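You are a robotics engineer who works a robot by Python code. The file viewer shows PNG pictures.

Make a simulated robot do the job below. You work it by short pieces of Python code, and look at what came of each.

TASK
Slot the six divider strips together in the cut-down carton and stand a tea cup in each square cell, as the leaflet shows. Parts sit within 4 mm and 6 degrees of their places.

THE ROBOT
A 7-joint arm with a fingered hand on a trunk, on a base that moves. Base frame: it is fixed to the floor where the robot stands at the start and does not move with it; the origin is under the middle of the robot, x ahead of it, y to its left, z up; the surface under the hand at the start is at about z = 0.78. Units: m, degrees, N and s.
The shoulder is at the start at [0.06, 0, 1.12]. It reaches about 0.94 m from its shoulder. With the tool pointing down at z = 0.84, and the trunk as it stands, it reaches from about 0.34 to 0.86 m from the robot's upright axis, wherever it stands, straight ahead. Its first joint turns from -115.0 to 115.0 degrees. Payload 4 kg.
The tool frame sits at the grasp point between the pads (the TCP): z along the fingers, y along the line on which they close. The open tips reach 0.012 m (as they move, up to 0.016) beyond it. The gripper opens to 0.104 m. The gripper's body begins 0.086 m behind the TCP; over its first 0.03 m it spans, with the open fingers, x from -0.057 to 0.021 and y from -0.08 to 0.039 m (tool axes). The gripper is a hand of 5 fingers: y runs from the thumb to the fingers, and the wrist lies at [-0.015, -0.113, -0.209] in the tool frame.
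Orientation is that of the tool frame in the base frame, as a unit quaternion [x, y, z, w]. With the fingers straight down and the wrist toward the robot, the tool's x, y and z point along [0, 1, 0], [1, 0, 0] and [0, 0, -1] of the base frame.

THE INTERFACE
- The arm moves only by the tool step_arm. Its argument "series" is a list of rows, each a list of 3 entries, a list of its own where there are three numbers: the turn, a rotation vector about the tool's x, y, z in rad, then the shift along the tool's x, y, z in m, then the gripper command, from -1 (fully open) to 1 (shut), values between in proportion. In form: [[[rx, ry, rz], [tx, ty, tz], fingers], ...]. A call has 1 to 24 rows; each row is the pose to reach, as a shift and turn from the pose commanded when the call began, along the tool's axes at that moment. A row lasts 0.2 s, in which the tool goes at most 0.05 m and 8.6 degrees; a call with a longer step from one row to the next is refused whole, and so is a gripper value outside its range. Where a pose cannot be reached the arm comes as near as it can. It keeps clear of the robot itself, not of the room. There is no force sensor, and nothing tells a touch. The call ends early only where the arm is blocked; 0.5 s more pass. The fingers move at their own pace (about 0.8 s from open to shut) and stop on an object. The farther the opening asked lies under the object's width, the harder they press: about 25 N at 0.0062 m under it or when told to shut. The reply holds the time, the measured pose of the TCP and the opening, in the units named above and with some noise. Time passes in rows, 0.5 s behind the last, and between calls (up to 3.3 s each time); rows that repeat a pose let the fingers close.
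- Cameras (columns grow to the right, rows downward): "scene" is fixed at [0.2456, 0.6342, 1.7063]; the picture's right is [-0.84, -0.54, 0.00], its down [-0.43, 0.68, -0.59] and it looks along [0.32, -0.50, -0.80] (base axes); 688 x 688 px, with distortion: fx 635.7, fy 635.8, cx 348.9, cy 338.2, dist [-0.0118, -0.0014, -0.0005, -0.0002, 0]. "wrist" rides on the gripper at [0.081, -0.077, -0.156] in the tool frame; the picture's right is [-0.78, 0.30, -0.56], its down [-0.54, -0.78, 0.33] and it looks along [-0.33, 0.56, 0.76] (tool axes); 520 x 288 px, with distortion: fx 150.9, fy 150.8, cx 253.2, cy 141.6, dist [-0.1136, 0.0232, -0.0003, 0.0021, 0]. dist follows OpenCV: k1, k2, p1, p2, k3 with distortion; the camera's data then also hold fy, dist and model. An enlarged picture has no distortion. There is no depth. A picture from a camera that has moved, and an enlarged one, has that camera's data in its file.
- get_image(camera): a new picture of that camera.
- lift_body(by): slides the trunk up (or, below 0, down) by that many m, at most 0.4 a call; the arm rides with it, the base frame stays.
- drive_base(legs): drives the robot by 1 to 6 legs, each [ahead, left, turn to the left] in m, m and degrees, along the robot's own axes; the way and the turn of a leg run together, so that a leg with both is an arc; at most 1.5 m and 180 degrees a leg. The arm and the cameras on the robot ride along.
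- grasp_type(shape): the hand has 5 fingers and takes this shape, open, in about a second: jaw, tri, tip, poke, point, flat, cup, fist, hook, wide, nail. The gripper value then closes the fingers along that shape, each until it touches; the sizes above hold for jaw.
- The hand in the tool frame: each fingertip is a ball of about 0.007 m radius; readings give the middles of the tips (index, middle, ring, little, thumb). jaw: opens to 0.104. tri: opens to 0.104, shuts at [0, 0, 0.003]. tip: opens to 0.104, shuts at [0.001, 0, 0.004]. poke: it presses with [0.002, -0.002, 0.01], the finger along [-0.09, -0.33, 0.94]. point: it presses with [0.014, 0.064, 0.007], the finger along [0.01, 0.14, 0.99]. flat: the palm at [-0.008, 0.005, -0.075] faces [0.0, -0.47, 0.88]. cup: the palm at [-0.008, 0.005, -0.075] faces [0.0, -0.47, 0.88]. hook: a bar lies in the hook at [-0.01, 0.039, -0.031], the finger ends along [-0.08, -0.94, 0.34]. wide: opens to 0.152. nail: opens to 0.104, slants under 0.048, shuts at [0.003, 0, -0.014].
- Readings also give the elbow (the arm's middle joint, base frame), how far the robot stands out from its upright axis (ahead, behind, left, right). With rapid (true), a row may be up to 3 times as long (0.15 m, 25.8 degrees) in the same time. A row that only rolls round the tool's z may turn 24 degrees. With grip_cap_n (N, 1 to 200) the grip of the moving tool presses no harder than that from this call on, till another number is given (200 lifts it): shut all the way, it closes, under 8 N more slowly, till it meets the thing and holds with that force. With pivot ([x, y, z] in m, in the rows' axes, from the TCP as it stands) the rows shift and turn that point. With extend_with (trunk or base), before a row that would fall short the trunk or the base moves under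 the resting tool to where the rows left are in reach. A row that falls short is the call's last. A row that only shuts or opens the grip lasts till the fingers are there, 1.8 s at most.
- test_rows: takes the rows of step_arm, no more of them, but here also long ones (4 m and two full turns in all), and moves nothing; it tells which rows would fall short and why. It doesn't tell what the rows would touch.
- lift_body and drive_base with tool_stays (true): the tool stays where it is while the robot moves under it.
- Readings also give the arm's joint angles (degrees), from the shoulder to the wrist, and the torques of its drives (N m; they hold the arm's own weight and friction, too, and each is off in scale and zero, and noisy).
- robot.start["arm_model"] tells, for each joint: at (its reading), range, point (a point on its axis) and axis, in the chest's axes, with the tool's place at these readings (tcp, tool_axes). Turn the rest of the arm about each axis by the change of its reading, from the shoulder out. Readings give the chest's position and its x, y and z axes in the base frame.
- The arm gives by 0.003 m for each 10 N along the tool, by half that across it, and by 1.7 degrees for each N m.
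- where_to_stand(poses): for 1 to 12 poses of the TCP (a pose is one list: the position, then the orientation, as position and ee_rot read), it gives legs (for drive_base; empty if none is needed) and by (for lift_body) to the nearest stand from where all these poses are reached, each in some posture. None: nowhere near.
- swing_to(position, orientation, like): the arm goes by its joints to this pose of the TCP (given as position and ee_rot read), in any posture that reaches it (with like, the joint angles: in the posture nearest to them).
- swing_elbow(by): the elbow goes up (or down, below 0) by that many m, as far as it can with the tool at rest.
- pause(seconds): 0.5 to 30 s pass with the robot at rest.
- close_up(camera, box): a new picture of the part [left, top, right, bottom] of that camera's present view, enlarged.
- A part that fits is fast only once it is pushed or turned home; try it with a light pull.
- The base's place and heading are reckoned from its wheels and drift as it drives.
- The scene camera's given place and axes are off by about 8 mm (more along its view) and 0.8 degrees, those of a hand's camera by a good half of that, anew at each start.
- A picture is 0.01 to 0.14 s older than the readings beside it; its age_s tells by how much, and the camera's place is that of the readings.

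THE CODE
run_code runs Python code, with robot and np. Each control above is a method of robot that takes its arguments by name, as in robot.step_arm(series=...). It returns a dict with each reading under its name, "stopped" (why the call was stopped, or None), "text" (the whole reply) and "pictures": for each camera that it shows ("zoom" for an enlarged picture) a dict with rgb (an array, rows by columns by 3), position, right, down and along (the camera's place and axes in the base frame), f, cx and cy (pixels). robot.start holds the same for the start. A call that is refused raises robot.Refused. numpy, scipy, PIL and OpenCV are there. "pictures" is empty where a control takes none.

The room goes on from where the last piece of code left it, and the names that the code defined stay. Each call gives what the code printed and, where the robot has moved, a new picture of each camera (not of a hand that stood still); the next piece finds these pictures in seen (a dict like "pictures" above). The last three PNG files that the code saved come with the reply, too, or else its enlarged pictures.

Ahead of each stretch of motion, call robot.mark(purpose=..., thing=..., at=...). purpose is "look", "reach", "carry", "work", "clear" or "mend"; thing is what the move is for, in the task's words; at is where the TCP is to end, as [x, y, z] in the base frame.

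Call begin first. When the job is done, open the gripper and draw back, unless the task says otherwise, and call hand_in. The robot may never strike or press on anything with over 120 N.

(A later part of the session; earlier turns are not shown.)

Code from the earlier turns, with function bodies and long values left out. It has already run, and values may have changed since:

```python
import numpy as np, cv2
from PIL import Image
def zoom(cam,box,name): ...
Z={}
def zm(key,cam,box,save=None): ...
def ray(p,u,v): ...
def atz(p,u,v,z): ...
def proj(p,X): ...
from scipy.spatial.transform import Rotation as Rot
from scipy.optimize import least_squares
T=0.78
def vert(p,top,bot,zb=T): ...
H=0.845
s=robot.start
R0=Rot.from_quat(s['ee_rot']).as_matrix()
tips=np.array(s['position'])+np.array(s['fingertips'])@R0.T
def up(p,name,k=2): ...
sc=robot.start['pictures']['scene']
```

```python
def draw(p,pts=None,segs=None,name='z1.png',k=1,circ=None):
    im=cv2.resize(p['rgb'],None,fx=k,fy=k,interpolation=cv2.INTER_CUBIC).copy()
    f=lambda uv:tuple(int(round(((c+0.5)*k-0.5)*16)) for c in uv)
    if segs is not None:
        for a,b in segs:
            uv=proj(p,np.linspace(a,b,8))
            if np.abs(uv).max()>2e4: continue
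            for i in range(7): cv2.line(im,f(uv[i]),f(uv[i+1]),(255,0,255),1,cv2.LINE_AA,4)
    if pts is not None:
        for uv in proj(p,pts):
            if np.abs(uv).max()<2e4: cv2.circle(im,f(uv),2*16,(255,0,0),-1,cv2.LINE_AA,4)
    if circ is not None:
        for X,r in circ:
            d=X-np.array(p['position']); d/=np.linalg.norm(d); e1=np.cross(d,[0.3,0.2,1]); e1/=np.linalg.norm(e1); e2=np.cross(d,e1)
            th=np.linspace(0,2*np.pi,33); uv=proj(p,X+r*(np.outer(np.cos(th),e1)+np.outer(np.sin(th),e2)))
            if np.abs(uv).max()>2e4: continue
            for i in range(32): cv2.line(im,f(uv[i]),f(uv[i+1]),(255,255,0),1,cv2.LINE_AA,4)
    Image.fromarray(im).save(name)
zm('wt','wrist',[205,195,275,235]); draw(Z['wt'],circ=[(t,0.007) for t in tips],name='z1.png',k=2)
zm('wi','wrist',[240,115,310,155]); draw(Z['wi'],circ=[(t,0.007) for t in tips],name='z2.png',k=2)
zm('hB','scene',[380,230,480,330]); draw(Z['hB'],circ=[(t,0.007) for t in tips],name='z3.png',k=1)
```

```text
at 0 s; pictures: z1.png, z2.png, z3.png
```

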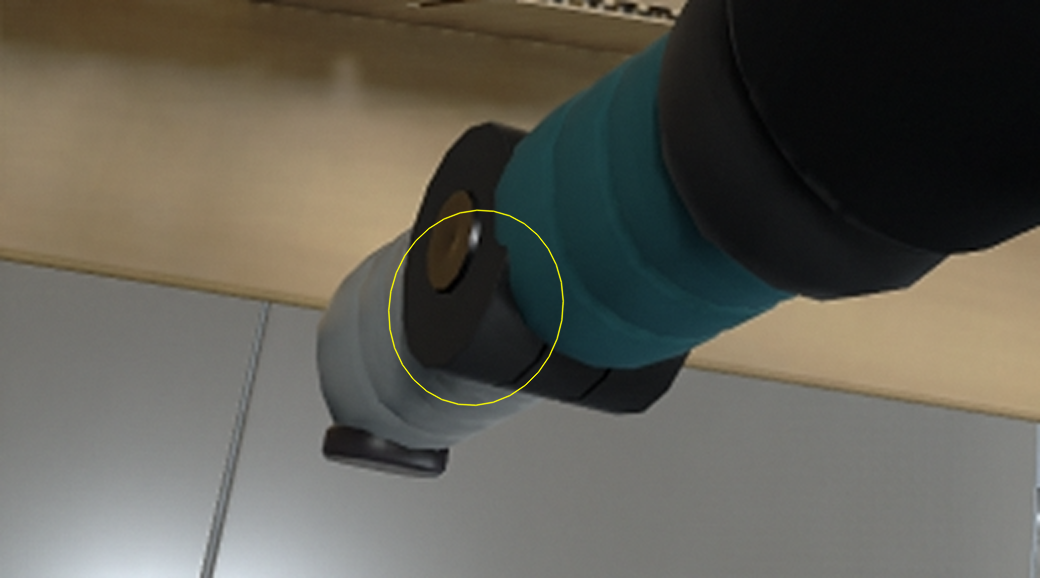

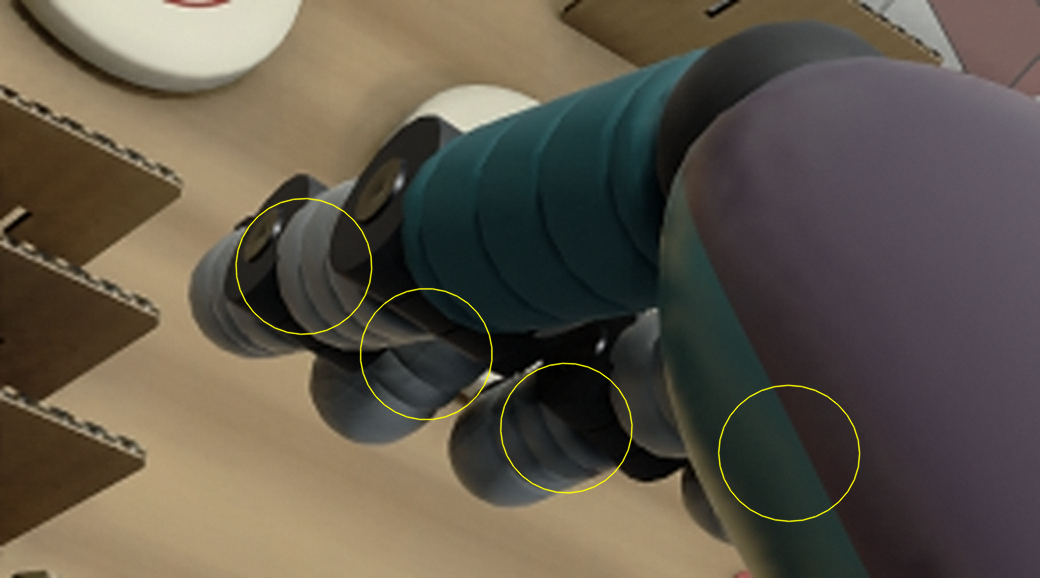

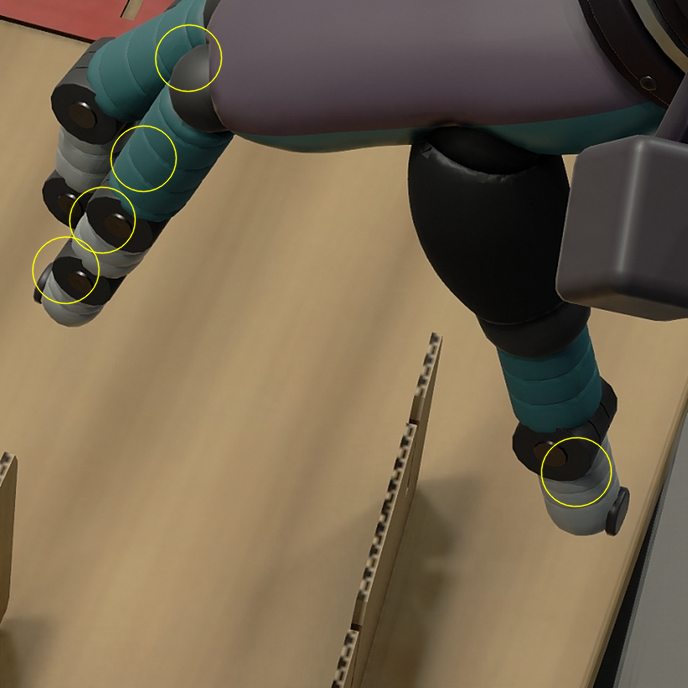

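```python
def Rz(a): return Rot.from_euler('z',a).as_matrix()
def pose(r): return np.array(r['position'],float),Rot.from_quat(r['ee_rot']).as_matrix()
# views: key -> (camera, pose id)
POSE={0:pose(robot.start)}
VIEW={k:('wrist' if k[0]=='w' else 'scene',0) for k in Z}
def axes(p): return np.stack([p['right'],p['down'],p['along']],1).astype(float)
WC_t=POSE[0][1].T@(Z['w1']['position']-POSE[0][0]); WC_R=POSE[0][1].T@axes(Z['w1'])
print(WC_t,WC_R.T)
PAR={};SIG={}
def par(n,v,s=None):
    PAR[n]=np.atleast_1d(np.array(v,float)); SIG[n]=(PAR[n].copy(),None if s is None else np.broadcast_to(np.array(s,float),PAR[n].shape).copy())
par('sc_t',[0,0,0],0.007);par('sc_r',[0,0,0],np.radians(0.6))
par('wc_t',[0,0,0],0.004);par('wc_r',[0,0,0],np.radians(0.4))
par('T',0.78,0.01)
par('car',[0.499,0.364,0.2]);par('cdim',[0.0935,0.104,0.07]);par('fz',0.003,0.001);par('wall',0.003,0.001)
par('pitch',0.0705);par('g',0.0044);par('ch',0.003);par('dl',0.012);par('hl',0.05)
par('L1',0.204);par('L2',0.182);par('hs',0.057);par('t',0.0035);par('rz',0.005);par('sw',0.0044)
for n,v in dict(R1=[0.662,0.105,0.2,0],R2=[0.631,0.099,0.2,0],R3=[0.6,0.09,0.2,0],R4=[0.567,0.087,0.2,0],F1=[0.488,-0.012,0.27,0]).items(): par(n,v,[1,1,1,0.03])
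def cam(key,P=PAR):
    p=dict(Z[key]); c,i=VIEW[key]; A=axes(p); o=np.array(p['position'],float)
    if c=='scene':
        A=Rot.from_rotvec(P['sc_r']).as_matrix()@A; o=o+P['sc_t']
    else:
        Rt=A@WC_R.T
        A=Rt@Rot.from_rotvec(P['wc_r']).as_matrix()@WC_R; o=o+Rt@P['wc_t']
        if ('dp%d'%i) in P:
            d=P['dp%d'%i]; dR=Rot.from_rotvec(d[3:]).as_matrix(); c0=POSE[i][0]
            A=dR@A; o=c0+dR@(o-c0)+d[:3]
    p.update(position=o,right=A[:,0],down=A[:,1],along=A[:,2]); return p
def C(P,x,y,z,n='car'): c=P[n]; return np.array([c[0],c[1],P['T'][0]])+Rz(c[2])@np.array([x,y,z])
def S(P,n,x,y,z):
    c=P[n]; z0=P['T'][0]+(P['rz'][0] if n[0]=='R' else 0)
    return np.array([c[0],c[1],z0])+Rz(c[2])@Rot.from_euler('y',c[3]).as_matrix()@np.array([x,y,z])
OBS=[]
def ob(key,uv,fn,k=1,s=1.5): OBS.append((key,(np.array(uv,float)+0.5)/k-0.5,fn,s/k))
def corner(sx,sy): return lambda P:C(P,sx*P['cdim'][0],sy*P['cdim'][1],P['cdim'][2])
ob('cA',(135,82),corner(1,-1));ob('cB',(545,226),corner(-1,-1));ob('cC',(68,224),corner(1,1));ob('cD',(373,495),corner(-1,1))
ob('w3',(773,98),corner(1,-1),2,2);ob('w3',(497,490),corner(-1,-1),2,3)
def gb(i,s): return lambda P:C(P,i*P['pitch'][0]+s*P['g'][0]/2,-(P['cdim'][1]-P['dl'][0]),P['fz'][0])
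for k,uv,i,s_ in [('cA',(233,316),1,1),('cA',(252,324),1,-1),('cA',(542,427),0,1),('cA',(561,434),0,-1),('cB',(85,273),0,1),('cB',(103,281),0,-1),('cB',(403,387),-1,1),('cB',(423,394),-1,-1)]: ob(k,uv,gb(i,s_))
def gt(i,s,sy,back=0): return lambda P:C(P,i*P['pitch'][0]+s*(P['g'][0]/2+P['ch'][0]),sy*(P['cdim'][1]-P['dl'][0]*(1-back)),P['hl'][0])
for k,uv,a in [('cA',(200,193),(1,1,-1)),('cA',(217,158),(1,1,-1,1)),('cA',(241,208),(1,-1,-1)),('cA',(261,173),(1,-1,-1,1)),('cA',(521,306),(0,1,-1)),('cA',(535,270),(0,1,-1,1)),('cA',(565,322),(0,-1,-1)),('cA',(581,288),(0,-1,-1,1)),
 ('cB',(63,152),(0,1,-1)),('cB',(79,117),(0,1,-1,1)),('cB',(106,170),(0,-1,-1)),('cB',(124,135),(0,-1,-1,1)),('cB',(396,267),(-1,1,-1)),('cB',(409,230),(-1,1,-1,1)),('cB',(442,284),(-1,-1,-1)),('cB',(457,248),(-1,-1,-1,1)),
 ('cC',(189,243),(1,1,1)),('cC',(238,264),(1,-1,1)),('cC',(540,384),(0,1,1)),('cC',(590,405),(0,-1,1)),('cD',(258,415),(-1,1,1)),('cD',(309,437),(-1,-1,1))]: ob(k,uv,gt(*a))
for uv,a in [((730,140),(1,1,-1)),((718,155),(1,-1,-1)),((639,264),(0,1,-1)),((625,285),(0,-1,-1)),((525,422),(-1,1,-1)),((507,447),(-1,-1,-1))]: ob('w3',uv,gt(*a),2,2)
def ob_(sx,sy): return lambda P:C(P,sx*(P['cdim'][0]+P['wall'][0]),sy*(P['cdim'][1]+P['wall'][0]),0)
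ob('cC',(127,369),ob_(1,1),1,4);ob('cD',(398,623),ob_(-1,1),1,4);ob('cB',(544,402),ob_(-1,-1),1,4);ob('w3',(777,192),ob_(1,-1),2,3);ob('w3',(548,541),ob_(-1,-1),2,3)
def sp(n,sx,sy,zf,dz=0,dy=0):
    return lambda P:S(P,n,sx*P['t'][0]/2,sy*((P['L2'][0] if n in('R1','R2','R3') else P['L1'][0])/2-dy),zf*P['hs'][0]+dz)
ob('rA',(469,583),sp('R4',-1,1,0));ob('rA',(455,579),sp('R4',1,1,0))
ob('w1',(205,358),sp('R4',-1,1,0),2,2);ob('w1',(728,546),sp('R4',-1,-1,0),2,2);ob('w2',(772,134),sp('R4',-1,-1,0),2,2)
ob('rB',(583,333),sp('R4',-1,-1,0),1,3)
ob('sA',(295,659),sp('F1',-1,1,0));ob('sA',(287,656),sp('F1',1,1,0));ob('w2',(277,394),sp('F1',-1,1,0),2,2)
par('c1',[0.004,0.004]);par('c2',[0.002,0.002])
def se(n,sx,sy,top):
    def f(P):
        short=n in('R1','R2','R3'); c=P['c2'] if short else P['c1']
        return sp(n,sx,sy,1,0 if top else -c[1],c[0] if top else 0)(P)
    return f
ob('rA',(463,446),se('R4',-1,1,0));ob('rA',(451,442),se('R4',1,1,0));ob('rA',(468,419),se('R4',-1,1,1),1,3)
ob('rB',(592,163),se('R4',-1,-1,1),1,2.5);ob('rB',(579,158),se('R4',1,-1,1),1,2.5)
ob('w1',(228,289),se('R4',-1,1,0),2,2.5);ob('w1',(808,509),se('R4',-1,-1,0),2,2.5);ob('w2',(875,86),se('R4',-1,-1,0),2,2.5);ob('w2',(876,73),se('R4',1,-1,1),2,3)
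ob('sA',(311,554),se('F1',-1,1,0));ob('sA',(302,551),se('F1',1,1,0));ob('sA',(455,39),se('F1',-1,-1,1),1,2.5);ob('sA',(446,37),se('F1',1,-1,1),1,2.5)
ob('w2',(336,373),se('F1',-1,1,0),2,3);ob('w2',(338,363),se('F1',1,1,0),2,3)
for n,a,b,c,d,e,f_ in [('R1',(64,264),(52,260),(194,78),(181,74),(376,64),(826,283)),('R2',(202,309),(189,305),(321,115),(308,111),(344,135),(815,351)),('R3',(342,345),(329,341),(450,145),(437,141),(315,215),(808,424))]:
    ob('rA',a,se(n,-1,1,0));ob('rA',b,se(n,1,1,0));ob('rB',c,se(n,-1,-1,1),1,2.5);ob('rB',d,se(n,1,-1,1),1,2.5);ob('w1',e,se(n,-1,1,0),2,3);ob('w1',f_,se(n,-1,-1,0),2,2.5)
def tipf(X): return lambda P:X
ob('wi',(255,292),tipf(tips[0]),2,8);ob('wi',(375,380),tipf(tips[1]),2,8);ob('wi',(514,443),tipf(tips[2]),2,10);ob('wt',(408,350),tipf(tips[4]),2,12)
ob('hB',(73,295),tipf(tips[0]),1,4);ob('hB',(577,502),tipf(tips[4]),1,4)
def solve(free=None,obs=None,show=True,thr=2.0):
    obs=OBS if obs is None else obs
    names=list(PAR) if free is None else free
    def unpack(x):
        P=dict(PAR);i=0
        for n in names: P[n]=x[i:i+len(PAR[n])];i+=len(PAR[n])
        return P
    def res(x):
        P=unpack(x);cams={};r=[]
        for key,uv,fn,s in obs:
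            if key not in cams: cams[key]=cam(key,P)
            r.append((proj(cams[key],fn(P))[0]-uv)/s)
        for n in names:
            m,s=SIG[n]
            if s is not None: r.append((P[n]-m)/s)
        return np.concatenate(r)
    x0=np.concatenate([PAR[n] for n in names])
    o=least_squares(res,x0,loss='soft_l1',x_scale=0.001,max_nfev=60)
    PAR.update(unpack(o.x)); r=res(o.x)
    sd=np.sqrt(np.diag(np.linalg.pinv(o.jac.T@o.jac)));SD=unpack(sd)
    if show:
        for n in names: print(n,PAR[n],'+-',SD[n])
        print('rms',np.sqrt(np.mean(r[:2*len(obs)]**2)))
        for i,(key,uv,fn,s) in enumerate(obs):
            if np.abs(r[2*i:2*i+2]).max()>thr: print('  ',i,key,uv,r[2*i:2*i+2]*s)
solve()
```

```text
[ 0.0815 -0.0776 -0.1552] [[-0.7749  0.2958 -0.5585]
 [-0.5354 -0.7768  0.3314]
 [-0.3359  0.5559  0.7604]]
code10:90: RuntimeWarning: invalid value encountered in sqrt
  sd=np.sqrt(np.diag(np.linalg.pinv(o.jac.T@o.jac)));SD=unpack(sd)
sc_t [-0.0014 -0.0066  0.0089] +- [0.0035 0.005  0.0062]
sc_r [ 0.0063 -0.0029  0.004 ] +- [0.0032 0.0021 0.0048]
wc_t [-0.0028  0.0043 -0.0032] +- [0.0012 0.0013 0.0016]
wc_r [ 0.0015 -0.0006  0.001 ] +- [0.0037 0.0044 0.0047]
T [0.7854] +- [0.0042]
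car [0.499  0.3661 0.2021] +- [0.0018 0.0023 0.0048]
cdim [0.092  0.1025 0.0756] +- [0.0009 0.001  0.0015]
fz [0.0036] +- [0.0009]
wall [0.0026] +- [0.0004]
pitch [0.0707] +- [0.0007]
g [0.0043] +- [0.0002]
ch [0.0027] +- [0.0001]
dl [0.0089] +- [0.0002]
hl [0.0563] +- [0.0012]
L1 [0.201] +- [0.0021]
L2 [0.1822] +- [0.0019]
hs [0.0637] +- [0.0011]
t [0.0028] +- [0.0002]
rz [0.008] +- [0.0011]
sw [0.0751] +- [nan]
R1 [ 0.6626  0.1084  0.1978 -0.0022] +- [0.0031 0.0017 0.0063 0.0299]
R2 [ 0.6313  0.102   0.1988 -0.0015] +- [0.0029 0.0016 0.0061 0.0298]
R3 [ 0.6012  0.0936  0.1993 -0.0008] +- [0.0027 0.0016 0.0059 0.0297]
R4 [0.5687 0.0899 0.1987 0.0014] +- [0.0018 0.0017 0.0053 0.0059]
F1 [ 0.4909 -0.0133  0.2777 -0.0017] +- [0.0014 0.0024 0.0058 0.0074]
c1 [0.0024 0.0064] +- [0.0006 0.001 ]
c2 [0.0022 0.0033] +- [0.0011 0.0014]
rms 0.82173395498135
   0 cA [135.  82.] [-0.909   3.6735]
   1 cB [545. 226.] [-5.2675  3.7692]
   3 cD [373. 495.] [ 0.8208 -5.0453]
   21 cA [581. 288.] [ 1.6346 -3.6425]
   25 cB [124. 135.] [ 0.6346 -3.5425]
   44 cB [544. 402.] [ -3.3562 -14.425 ]
   52 rB [583. 333.] [ 2.3014 -6.7705]
at 0 s; pictures: none, as the robot has not moved
```

```python
del PAR['sw']
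def zz(key,c,box,pid):
    p=zm(key,c,box); VIEW[key]=(c,pid); return p
zz('f2','scene',[255,135,355,235],0); draw(Z['f2'],name='z1.png')
zz('u1','scene',[205,335,285,415],0); draw(Z['u1'],name='z2.png')
zz('wu','wrist',[110,30,215,105],0); draw(Z['wu'],name='z3.png',k=2)
zz('u2','scene',[160,395,240,475],0);zz('u3','scene',[138,458,218,538],0);zz('u4','scene',[348,75,428,155],0)
```

```text
at 0 s; pictures: z1.png, z2.png, z3.png
```

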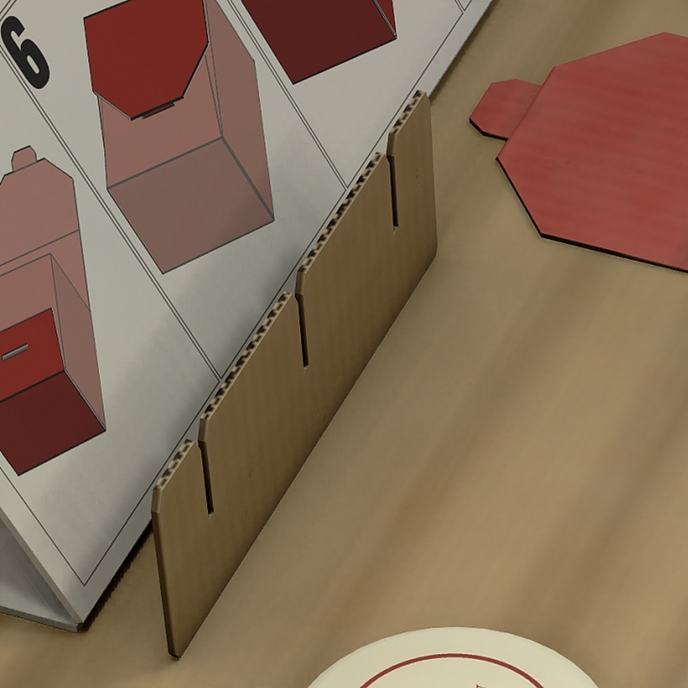

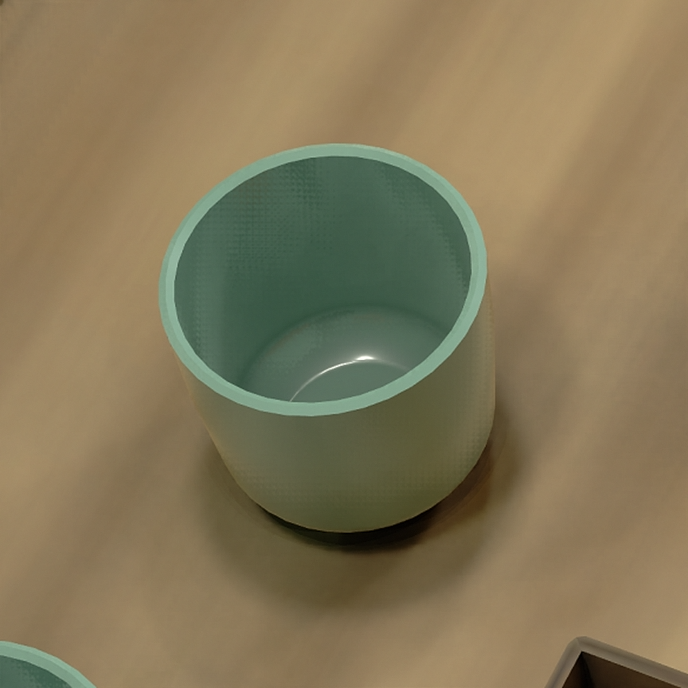

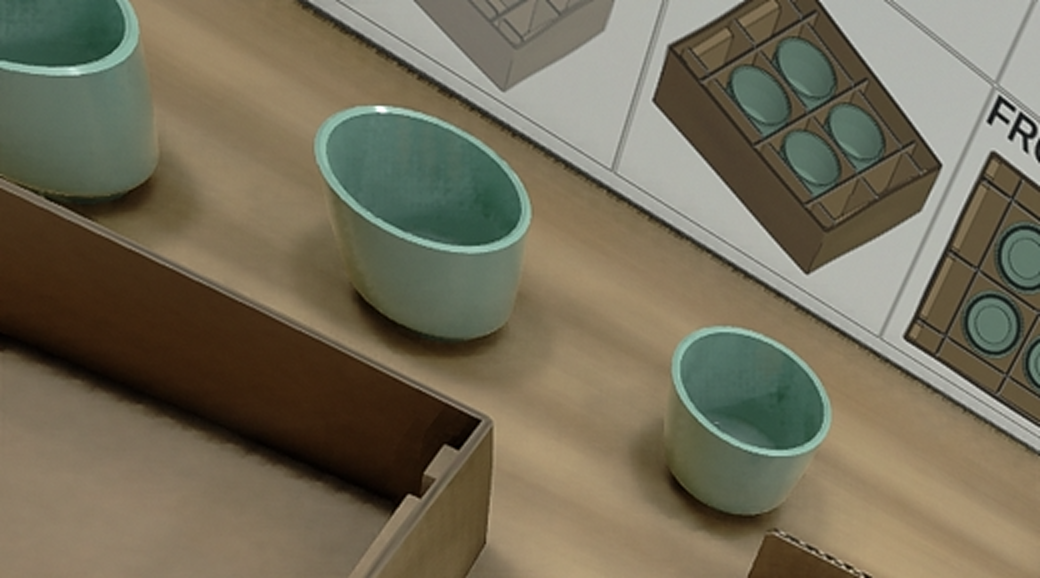

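```python
from scipy.ndimage import map_coordinates, gaussian_filter
def rim_pts(key,X,r,n=48,span=0.006):
    # inner edge of the bright rim: dark -> bright going outward
    p=cam(key); g=gaussian_filter(p['rgb'][:,:,1].astype(float),0.7); out=[]
    for th in np.linspace(0,2*np.pi,n,endpoint=False):
        rr=np.linspace(r-span,r+span,121); uv=proj(p,X+np.outer(rr,[np.cos(th),np.sin(th),0]))
        if uv.min()<2 or uv[:,0].max()>g.shape[1]-3 or uv[:,1].max()>g.shape[0]-3: continue
        v=map_coordinates(g,[uv[:,1],uv[:,0]],order=1); d=np.gradient(gaussian_filter(v,1.5)); i=np.argmax(d)
        out.append(uv[i])
    return np.array(out)
def fit_rim(keys,X,r,z=None,rfix=None):
    for it in range(3):
        pts={k:rim_pts(k,X,r,span=[0.007,0.003,0.002][it]) for k in keys}
        rays={k:[ray(cam(k),*uv) for uv in pts[k]] for k in keys}
        def res(x):
            zz_=x[2] if z is None else z; rr=x[3] if rfix is None else rfix
            return np.array([np.linalg.norm((o+d*(zz_-o[2])/d[2])[:2]-x[:2])-rr for k in keys for o,d in rays[k]])/0.0003
        o=least_squares(res,np.r_[X,r],loss='cauchy',x_scale=0.001); X=o.x[:3].copy(); r=o.x[3] if rfix is None else rfix
        if z is not None: X[2]=z
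    return X,r,np.median(np.abs(res(o.x)))*0.3
X1=atz(cam('u1'),323,278,0.845)
print(X1,atz(cam('wu'),375,195,0.845))
print(fit_rim(['u1','wu'],X1,0.028))
X2=atz(cam('u2'),344,275,0.845); print(X2,atz(cam('wu'),211,89,0.845))
print(fit_rim(['u2','wu'],X2,0.028))
par('F2',[0.9,-0.2,0.2,0],[1,1,1,0.002])
ob('f2',(177,659),sp('F2',-1,1,0));ob('f2',(168,655),sp('F2',1,1,0));ob('f2',(437,253),sp('F2',-1,-1,0),1,3)
ob('f2',(160,513),se('F2',-1,1,0),1,3);ob('f2',(427,93),se('F2',-1,-1,1),1,2.5);ob('f2',(419,90),se('F2',1,-1,1),1,2.5)
solve(['F2'],OBS[-6:])
c=cam('f2')
for uv in [(211,513),(306,366),(396,228)]:
    o,d=ray(c,*uv); n_=Rz(PAR['F2'][2])[:,0]; X0=S(PAR,'F2',-0.0015,0,0); X=o+d*((X0-o)@n_)/(d@n_); print(Rz(PAR['F2'][2]).T@(X-X0))
print('leaflet 2 foot',atz(c,82,630,PAR['T'][0]),atz(c,432,92,PAR['T'][0]),atz(c,488,0,PAR['T'][0]))
```

```text
[0.7075 0.2381 0.845 ] [0.7055 0.2383 0.845 ]
(array([0.7082, 0.2375, 0.8439]), np.float64(0.02833507294644825), np.float64(0.12215053857295849))
[0.6943 0.3604 0.845 ] [0.6933 0.3611 0.845 ]
(array([0.6953, 0.3606, 0.8443]), np.float64(0.028330231112546837), np.float64(0.0578543413568694))
F2 [ 0.9051 -0.1972  0.1953 -0.0001] +- [0.0004 0.0004 0.0033 0.002 ]
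rms 0.4705891393186837
[-0.      0.0698  0.0316]
[-0.      0.0001  0.0323]
[-0.     -0.0697  0.0326]
leaflet 2 foot [ 0.9154 -0.0929  0.7854] [ 0.9715 -0.3631  0.7854] [ 0.9835 -0.415   0.7854]
at 0 s; pictures: none, as the robot has not moved
```

```python
from scipy.spatial.transform import Slerp
from scipy.ndimage import gaussian_filter1d
RD=np.array([[0,1,0],[1,0,0],[0,0,-1.]])
def Rt(yaw,roll=0,pitch=0): return Rz(yaw)@RD@Rot.from_euler('xy',[roll,pitch]).as_matrix()
def gv(w): return float(np.clip(1-2*w/0.104,-1,1))
CMD={'p':POSE[0][0].copy(),'R':Rt(0),'g':-1.0}
LOG=[];LAST={}
def report(r):
    p,R=pose(r); LAST['r']=r; LOG.append((CMD['p'].copy(),CMD['R'].copy(),p,R))
    i=max(POSE)+1; POSE[i]=(p,R); LAST['id']=i; TIPS[i]=np.array(r['fingertips'])
    print('id',i,'t',r['clock'],'pos',p,'err mm',(p-CMD['p'])*1000,'rot err',np.degrees(Rot.from_matrix(R@CMD['R'].T).as_rotvec()),'gap',r['finger_gap'],'stopped',r['stopped'])
    print(' tips',r['fingertips'],'\n q',r['joint angles'],'tq',r['joint torques'])
TIPS={0:np.array(robot.start['fingertips'])}
def mkrows(P,Rs,G):
    return [[Rot.from_matrix(CMD['R'].T@R).as_rotvec().tolist(),(CMD['R'].T@(p-CMD['p'])).tolist(),float(g)] for p,R,g in zip(P,Rs,G)]
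def path(wps,v=0.04,w=7.0,smooth=1.0,acc=2):
    # wps: (pos, R or None, opening value or None[, row length]); corners are rounded, the ends eased
    P=[CMD['p']];Rs=[CMD['R']];G=[CMD['g']];t=[0]
    for wp in wps:
        p=np.array(wp[0],float);R=Rs[-1] if wp[1] is None else wp[1];g=G[-1] if wp[2] is None else wp[2];vv=wp[3] if len(wp)>3 else v
        dt=max(np.linalg.norm(p-P[-1])/vv,np.degrees(Rot.from_matrix(Rs[-1].T@R).magnitude())/w,0.3)
        P.append(p);Rs.append(R);G.append(g);t.append(t[-1]+dt)
    t=np.array(t);n=int(np.ceil(t[-1]));t*=n/t[-1]
    k=20;pad=int(round(smooth));tt=np.clip(np.arange(-pad*k,(n+pad)*k+1)/k,0,n)
    rv=np.array([Rot.from_matrix(CMD['R'].T@R).as_rotvec() for R in Rs])
    A=np.c_[np.array(P),rv,G];B=np.stack([np.interp(tt,t,A[:,j]) for j in range(7)],1)
    if pad:
        ker=np.hanning(2*pad*k+1);ker/=ker.sum()
        B=np.stack([np.convolve(np.pad(B[:,j],pad*k,mode='edge'),ker,'valid') for j in range(7)],1)
    B=B[k::k]
    return B[:,:3],[CMD['R']@Rot.from_rotvec(x).as_matrix() for x in B[:,3:6]],np.clip(B[:,6],-1,1)
def run(P,Rs,G,**kw):
    r=None
    for i in range(0,len(P),24):
        r=robot.step_arm(series=mkrows(P[i:i+24],Rs[i:i+24],G[i:i+24]),**kw)
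        j=min(i+24,len(P))-1
        CMD.update(p=np.array(P[j]),R=Rs[j],g=float(G[j]))
        if r['stopped']: print('STOPPED',r['text']);break
    report(r);return r
def go(wps,v=0.04,w=7.0,smooth=1,**kw): return run(*path(wps,v,w,smooth),**kw)
def test(wps,**k): return robot.test_rows(series=mkrows(*[x[:24] for x in path(wps,**k)]))['text']
def grip(g,n=1,**kw): return run([CMD['p']]*n,[CMD['R']]*n,[g]*n,**kw)
hs=PAR['hs'][0]
gF1=S(PAR,'F1',0,-0.022,hs); print(gF1)
wp=[(gF1+[0,0,0.035],Rt(PAR['F1'][2]),gv(0.03))]
print(test(wp))
robot.mark(purpose='reach',thing='divider strip standing beside the rack',at=(gF1+[0,0,-0.012]).tolist())
r=robot.grasp_type(shape='tri'); report(r)
r=go(wp,v=0.035)
```

```text
[ 0.4968 -0.0345  0.849 ]
every row is in reach
fingertips at the last pose, as now bent (base frame): [[0.55, -0.013, 0.881], [0.556, -0.03, 0.88], [0.56, -0.046, 0.884], [0.563, -0.061, 0.903], [0.439, -0.051, 0.882]]
id 1 t 0.9 pos [0.4759 0.0654 1.0251] err mm [0.1 0.4 0.5] rot err [-0.081   0.2431  0.    ] gap 0.1022 stopped None
 tips [[0.0085, 0.0578, 0.0032], [-0.0094, 0.0592, 0.0037], [-0.0247, -0.0075, -0.0501], [-0.0373, -0.0076, -0.0566], [-0.0004, -0.0588, 0.0015]] 
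 q [-51.2, 10.1, -44.9, 124.4, 7.9, 11.8, 1.9] tq [0.13, -7.66, -0.93, -6.67, 0.13, -0.85, -0.06]
id 2 t 3.9 pos [ 0.4969 -0.0359  0.8833] err mm [ 0.0706 -1.4153 -0.7401] rot err [0.069  0.0914 0.0995] gap 0.0276 stopped None
 tips [[0.008, 0.0227, 0.0038], [-0.0082, 0.0213, 0.0033], [-0.025, -0.0072, -0.0551], [-0.0376, -0.0081, -0.0609], [-0.0003, -0.0227, 0.0036]] 
 q [46.9, 40.8, 38.5, 121.5, 17.5, -6.6, -56.4] tq [0.23, -14.66, 3.75, -3.24, 0.06, -0.47, 0.01]
at 4 s; pictures: scene, wrist
```

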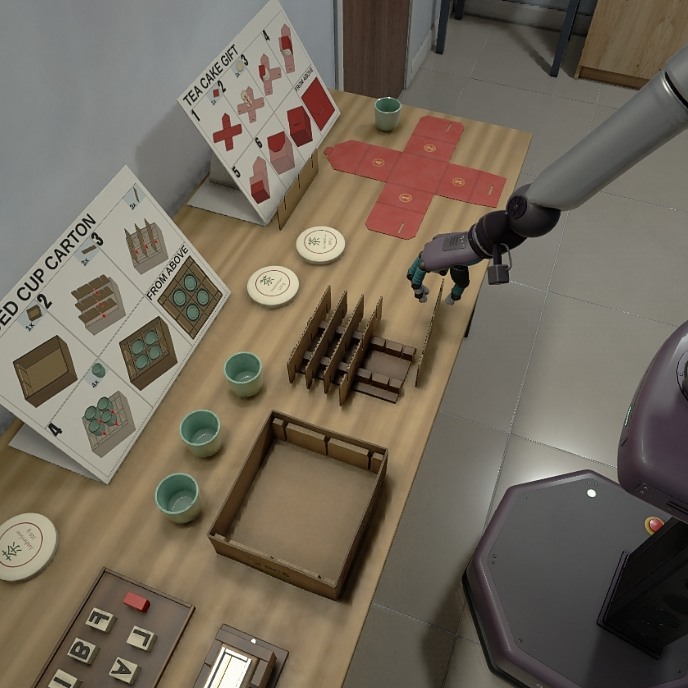

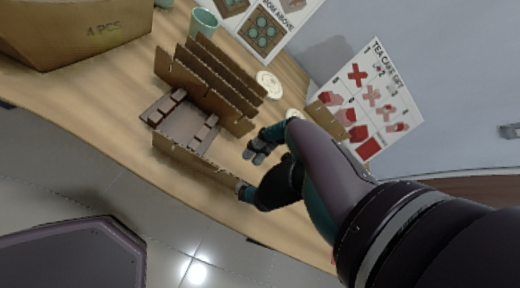

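```python
def strip_segs(fn,short=False,P=PAR):
    L=(P['L2'] if short else P['L1'])[0]/2;h=P['hs'][0];t=P['t'][0]/2;sg=[]
    for x in(-t,t):
        c=[fn(x,-L,0),fn(x,L,0),fn(x,L,h),fn(x,-L,h)]
        sg+=[(c[i],c[(i+1)%4]) for i in range(4)]
        for i in(-1,0,1):
            for d in (-0.0021,0.0021):
                y=i*P['pitch'][0]+d; sg.append((fn(x,y,h/2),fn(x,y,0 if short else h)))
    return sg
def ssegs(n): return strip_segs(lambda x,y,z:S(PAR,n,x,y,z),n in('R1','R2','R3'))
def tipsw(i): p,R=POSE[i]; return p+TIPS[i]@R.T
def box_of(c,pts,m=8):
    p=robot.get_image(camera=c)['pictures'][c]; Z['_']=p; VIEW['_']=(c,LAST['id']); uv=proj(cam('_'),np.array(pts))
    W,H_=(688,688) if c=='scene' else (520,288)
    lo=np.maximum(uv.min(0)-m,0);hi=np.minimum(uv.max(0)+m,[W,H_])
    return [int(lo[0]),int(lo[1]),int(np.ceil(hi[0])),int(np.ceil(hi[1]))]
def look(key,c,pts,m=8): return zz(key,c,box_of(c,pts,m),LAST['id'])
i=LAST['id'];tw=tipsw(i)
look('s2a','scene',list(tw[[0,1,4]])+[S(PAR,'F1',0,0.1,0),S(PAR,'F1',0,-0.1,hs)],12)
draw(cam('s2a'),circ=[(t,0.007) for t in tw[[0,1,4]]],name='z1.png',k=1.5)
look('w2a','wrist',list(tw[[0,1,4]])+[S(PAR,'F1',0,0.1,0),S(PAR,'F1',0,0.1,hs)],6)
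draw(cam('w2a'),circ=[(t,0.007) for t in tw[[0,1,4]]],segs=ssegs('F1')+ssegs('R4'),name='z2.png',k=2)
look('w2b','wrist',list(tw[[0,1,4]]),14)
draw(cam('w2b'),circ=[(t,0.007) for t in tw[[0,1,4]]],name='z3.png',k=2)
```

```text
at 4 s; pictures: z1.png, z2.png, z3.png
```

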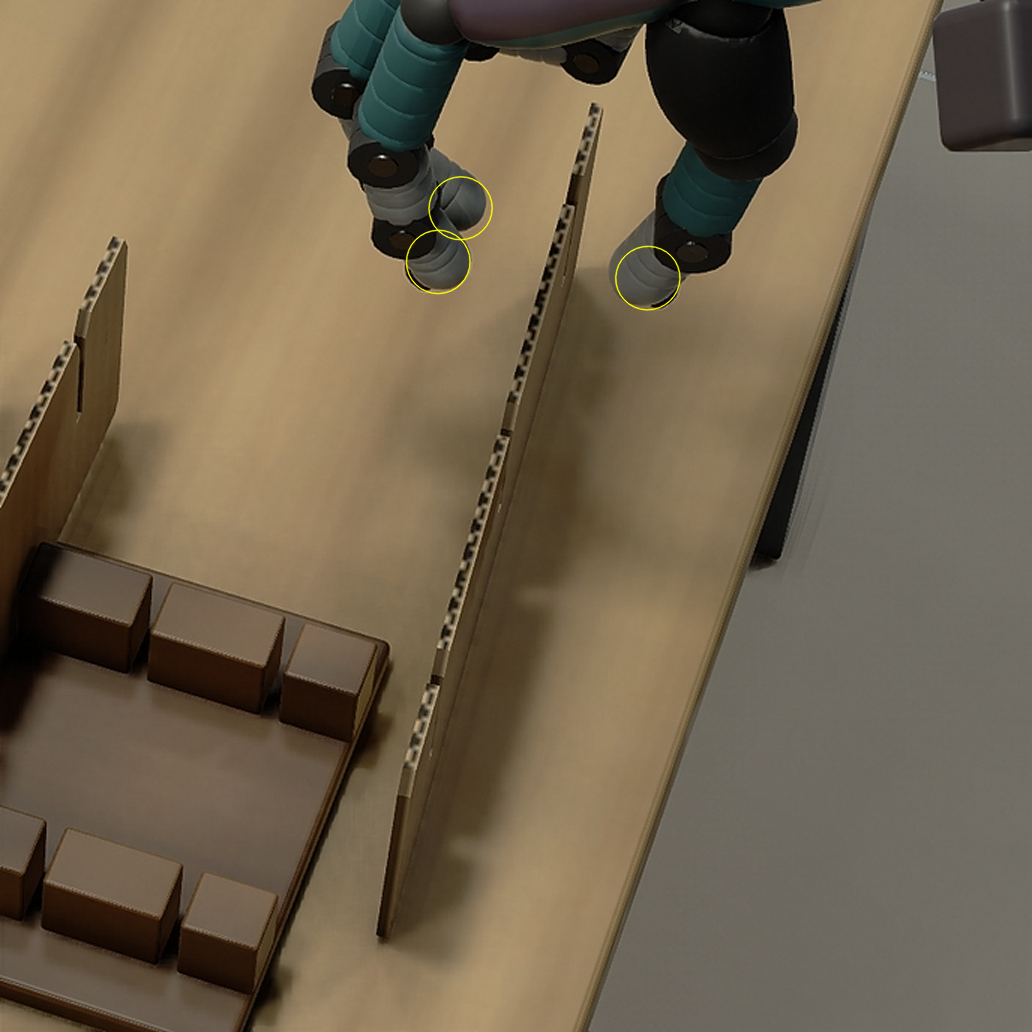

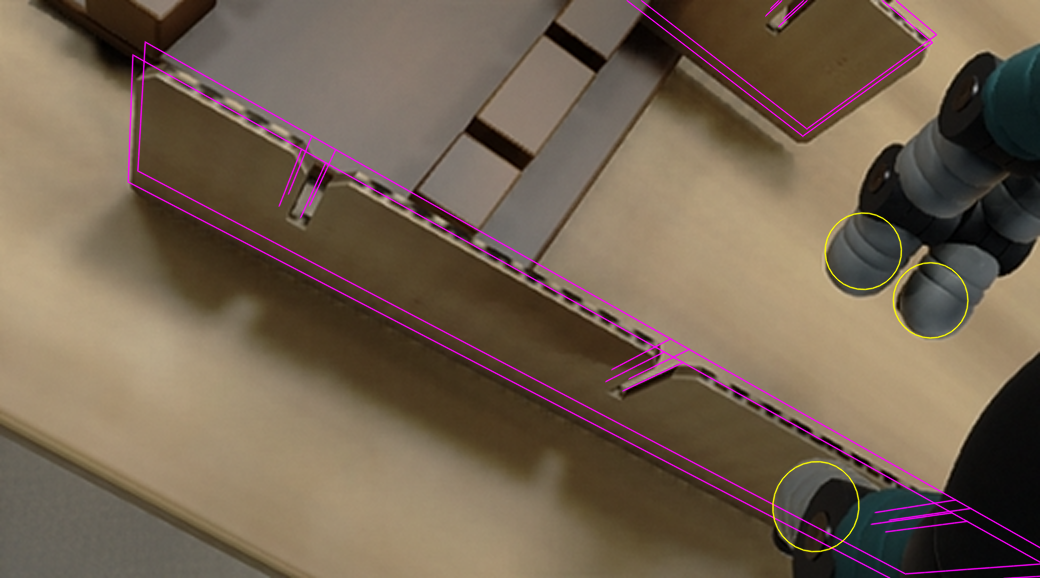

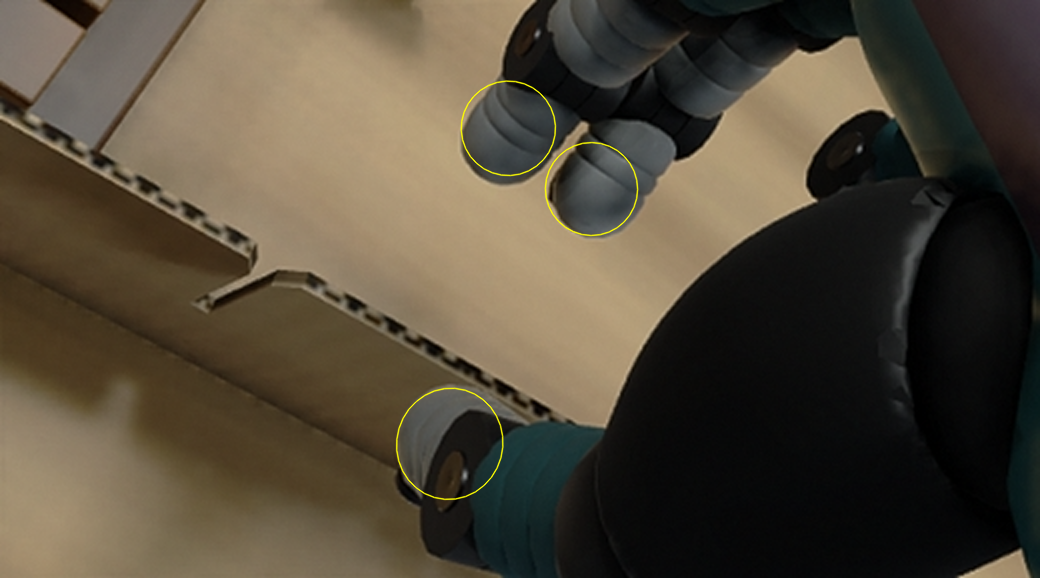

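```python
look('w2c','wrist',[S(PAR,'R4',0,0.1,0),S(PAR,'R4',0,-0.1,0),S(PAR,'R1',0,0.09,hs),S(PAR,'R1',0,-0.09,hs)],3); draw(cam('w2c'),name='z1.png',k=2)
look('w2d','wrist',[S(PAR,'F1',0,0.1,0),S(PAR,'F1',0,0.1,hs),S(PAR,'F1',0,-0.01,hs),S(PAR,'F1',0,-0.01,0)],3); draw(cam('w2d'),name='z2.png',k=2)
look('w2e','wrist',[C(PAR,0.095,-0.105,0),C(PAR,0.095,-0.105,0.075),C(PAR,-0.095,-0.105,0),C(PAR,-0.095,-0.105,0.075)],6); draw(cam('w2e'),name='z3.png',k=2)
```

```text
at 4 s; pictures: z1.png, z2.png, z3.png
```

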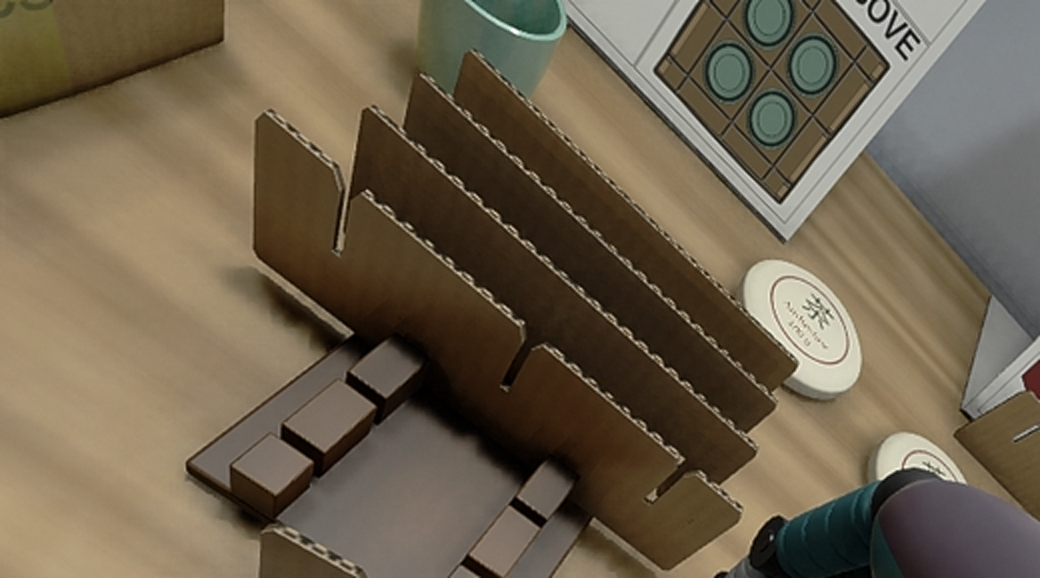

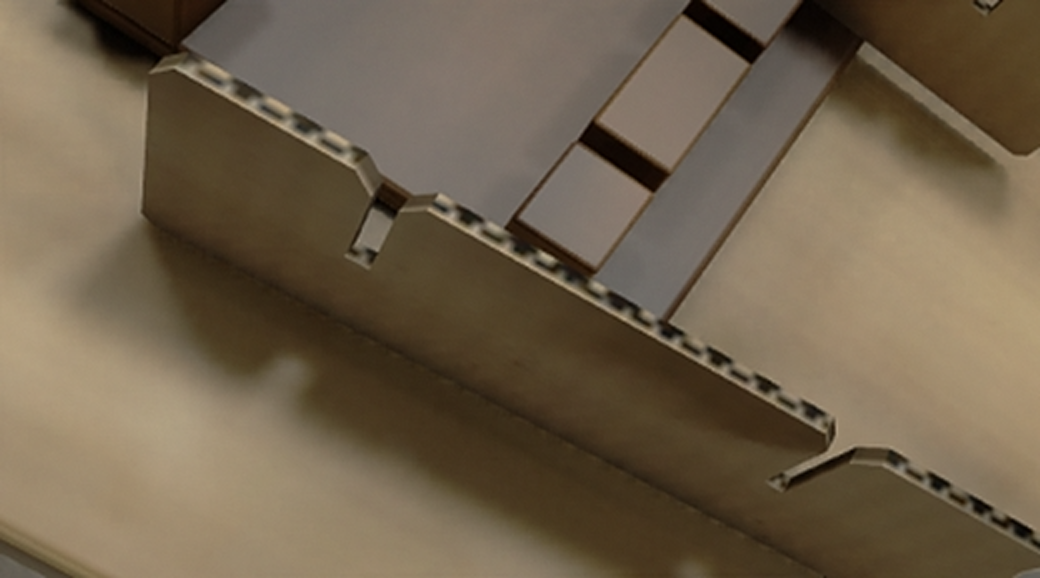

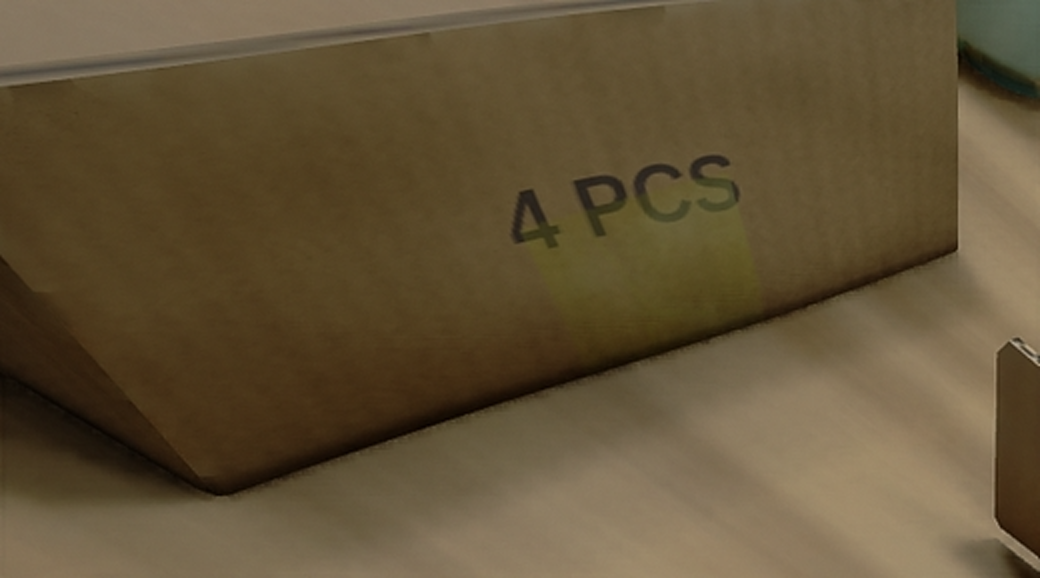

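```python
par('sd',0.032)
def slot(n,i,sx=-1): return lambda P:S(P,n,sx*P['t'][0]/2,i*P['pitch'][0],P['sd'][0])
def addpose(i): par('dp%d'%i,np.zeros(6),[0.0005]*3+[np.radians(0.15)]*3)
addpose(0);addpose(2)
def tipo(i,j):
    def f(P):
        p,R=POSE[i];d=P['dp%d'%i]; return p+d[:3]+Rot.from_rotvec(d[3:]).as_matrix()@R@TIPS[i][j]
    return f
# drop rounded bottom corners and the old tip picks
drop=[i for i,o in enumerate(OBS) if o[0] in('wi','wt','hB')]+[44,52]
OBS[:]=[o for i,o in enumerate(OBS) if i not in drop]
ob('wi',(255,292),tipo(0,0),2,10);ob('wi',(375,380),tipo(0,1),2,10);ob('wi',(514,443),tipo(0,2),2,10);ob('wt',(408,350),tipo(0,4),2,14)
ob('hB',(73,295),tipo(0,0),1,4);ob('hB',(577,502),tipo(0,4),1,4)
ob('w2b',(508,136),tipo(2,0),2,6);ob('w2b',(596,191),tipo(2,1),2,6);ob('w2b',(450,440),tipo(2,4),2,7)
ob('s2a',(438,260),tipo(2,0),1.5,4);ob('s2a',(455,201),tipo(2,1),1.5,4);ob('s2a',(641,275),tipo(2,4),1.5,4)
ob('w2d',(356,262.5),slot('F1',1),2,2.5);ob('w2d',(774.5,486.5),slot('F1',0),2,2.5);ob('w2d',(149,72),se('F1',-1,1,0),2,3);ob('w2d',(180,68),se('F1',-1,1,1),2,3)
for uv,i in [((335.5,252.5),1),((504,389),0),((647.5,501),-1)]: ob('w2c',uv,slot('R4',i),2,2)
ob('w2c',(255,121),se('R4',-1,1,0),2,2.5);ob('w2c',(265,113),se('R4',-1,1,1),2,2.5);ob('w2c',(743,511),se('R4',-1,-1,0),2,2.5)
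for n,a,b in [('R3',(362,112),(757,451)),('R2',(414,79),(776,406)),('R1',(465,55),(797,366))]: ob('w2c',a,se(n,-1,1,0),2,2.5);ob('w2c',b,se(n,-1,-1,0),2,2.5)
for k,uv,i in [('rA',(516.5,398.5),1),('rA',(630,148),0),('rB',(439,570),0),('rB',(545,337.5),-1)]: ob(k,uv,slot('R4',i),1,2.5)
for uv,i in [((318,361),1),((526,438),0),((703,503),-1)]: ob('w1',uv,slot('R4',i),2,2)
for uv,i in [((211,514),1),((306,367),0),((396,229),-1)]: ob('f2',uv,slot('F2',i),1,2.5)
ob('w2e',(220,498),ob_(-1,-1),2,6);ob('w2e',(958,250),ob_(1,-1),2,4)
solve()
def tri(obs):
    A=np.zeros((3,3));b=np.zeros(3);rs=[]
    for k,uv,s in obs:
        o,d=ray(cam(k),*((np.array(uv)+0.5)/s-0.5));M=np.eye(3)-np.outer(d,d);A+=M;b+=M@o;rs.append((M,o))
    X=np.linalg.solve(A,b);return X,max(np.linalg.norm(M@(X-o)) for M,o in rs)
p,R=POSE[2]
for n,a,b in [('DIP',(403,240),(877,183)),('PIP',(383,166),(963,93)),('thumb IP',(691,251),(818,530))]:
    X,e=tri([('s2a',a,1.5),('w2a',b,2)]);print(n,R.T@(X-p),e)
```

```text
sc_t [-0.0012 -0.0045  0.0132] +- [0.0031 0.0036 0.0041]
sc_r [ 0.0077 -0.0018  0.0024] +- [0.0021 0.0019 0.0044]
wc_t [-0.0021  0.004  -0.0037] +- [0.0011 0.0009 0.0014]
wc_r [ 0.0017 -0.0008  0.0023] +- [0.0032 0.003  0.0044]
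T [0.783] +- [0.0017]
car [0.4995 0.3674 0.2004] +- [0.0017 0.0018 0.0044]
cdim [0.0926 0.1031 0.0764] +- [0.0005 0.0006 0.0012]
fz [0.0038] +- [0.0008]
wall [0.0026] +- [0.0004]
pitch [0.0712] +- [0.0004]
g [0.0044] +- [0.0002]
ch [0.0027] +- [0.0001]
dl [0.009] +- [0.0002]
hl [0.057] +- [0.0008]
L1 [0.2032] +- [0.001]
L2 [0.183] +- [0.0011]
hs [0.0636] +- [0.0008]
t [0.0028] +- [0.0002]
rz [0.008] +- [0.0006]
R1 [ 0.6637  0.108   0.1972 -0.0028] +- [0.0022 0.0012 0.0054 0.0299]
R2 [ 0.6322  0.1016  0.1981 -0.0021] +- [0.0022 0.0011 0.0053 0.0298]
R3 [ 0.6019  0.0933  0.1988 -0.002 ] +- [0.0021 0.0011 0.0052 0.0298]
R4 [0.5694 0.089  0.1988 0.0012] +- [0.001  0.0009 0.0047 0.0058]
F1 [ 0.4905 -0.0148  0.2742  0.0029] +- [0.0009 0.0009 0.0051 0.0064]
c1 [0.0032 0.0057] +- [0.0004 0.0006]
c2 [0.0018 0.0028] +- [0.0008 0.0007]
F2 [ 0.9069 -0.1999  0.1955 -0.0002] +- [0.0026 0.0025 0.0056 0.002 ]
sd [0.031] +- [0.0006]
dp0 [-0.0001 -0.0001 -0.     -0.0012  0.0005 -0.0005] +- [0.0004 0.0005 0.0005 0.0025 0.0023 0.0021]
dp2 [ 0.0001  0.0001 -0.      0.0014 -0.     -0.0002] +- [0.0005 0.0005 0.0005 0.0026 0.0024 0.0021]
rms 0.7505655165176278
   0 cA [135.  82.] [-0.9027  3.3422]
   1 cB [545. 226.] [-5.3795  3.8727]
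   3 cD [373. 495.] [ 0.6833 -4.7533]
   21 cA [581. 288.] [ 1.6071 -3.6897]
   25 cB [124. 135.] [ 0.6071 -3.5897]
   114 w2c [371.25 255.25] [-2.0106  5.0272]
DIP [ 0.0151  0.0295 -0.0079] 0.0004591424758923397
PIP [ 0.0179  0.0355 -0.034 ] 0.0002912045463986694
thumb IP [ 0.0086 -0.0321 -0.0177] 0.00021620004426880623
at 4 s; pictures: none, as the robot has not moved
```

```python
hs=PAR['hs'][0];T=PAR['T'][0]
# the tracked command lies a little off the readings: take the mean offset into the bookkeeping
CMD['p']=CMD['p']+np.array([0.0001,-0.0005,-0.0001])
g=S(PAR,'F1',0,-0.022,hs-0.0044); print(g)
r=go([(g+[0,0,0.015],Rt(PAR['F1'][2]),gv(0.026)),(g,None,gv(0.018),0.012)],v=0.02)
r=grip(1,1,grip_cap_n=12)
def held_look(tag,fn,short=False,m=8):
    i=LAST['id'];tw=tipsw(i);sg=strip_segs(fn,short);pts=[a for a,b in sg]
    look('s'+tag,'scene',pts+list(tw[[0,1,4]]),m);draw(cam('s'+tag),segs=sg,name='z1.png',k=1.5)
    look('w'+tag,'wrist',[fn(0,0.1,0),fn(0,0.1,hs),fn(0,-0.03,0)]+list(tw[[0,1,4]]),m);draw(cam('w'+tag),segs=sg,name='z2.png',k=2)
held_look('4a',lambda x,y,z:S(PAR,'F1',x,y,z))
```

```text
[ 0.4966 -0.036   0.8423]
id 3 t 5.5 pos [ 0.4949 -0.0361  0.843 ] err mm [-1.7183 -0.1377  0.7488] rot err [0.0692 0.0913 0.2972] gap 0.016 stopped None
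 tips [[0.009, 0.0158, 0.0048], [-0.0089, 0.0155, 0.0039], [-0.025, -0.0072, -0.0551], [-0.0355, -0.0084, -0.0624], [0.0, -0.0162, 0.0034]] 
 q [47.5, 49.6, 38.6, 120.6, 17.5, -12.9, -61.6] tq [-0.19, -14.83, 3.79, -2.63, 0.02, -0.37, 0.01]
id 4 t 7.2 pos [ 0.4952 -0.0359  0.843 ] err mm [-1.4183  0.0623  0.7488] rot err [0.0692 0.0913 0.2972] gap 0.0001 stopped None
 tips [[0.0095, 0.0057, 0.0046], [-0.0081, 0.0062, 0.0032], [-0.0245, -0.0072, -0.0613], [-0.0359, -0.0075, -0.0675], [0.0008, -0.007, 0.0034]] 
 q [47.5, 49.6, 38.6, 120.6, 17.5, -12.9, -61.6] tq [-0.09, -15.41, 3.75, -2.24, -0.06, -0.35, 0.0]
at 7 s; pictures: scene, wrist, z1.png, z2.png
```

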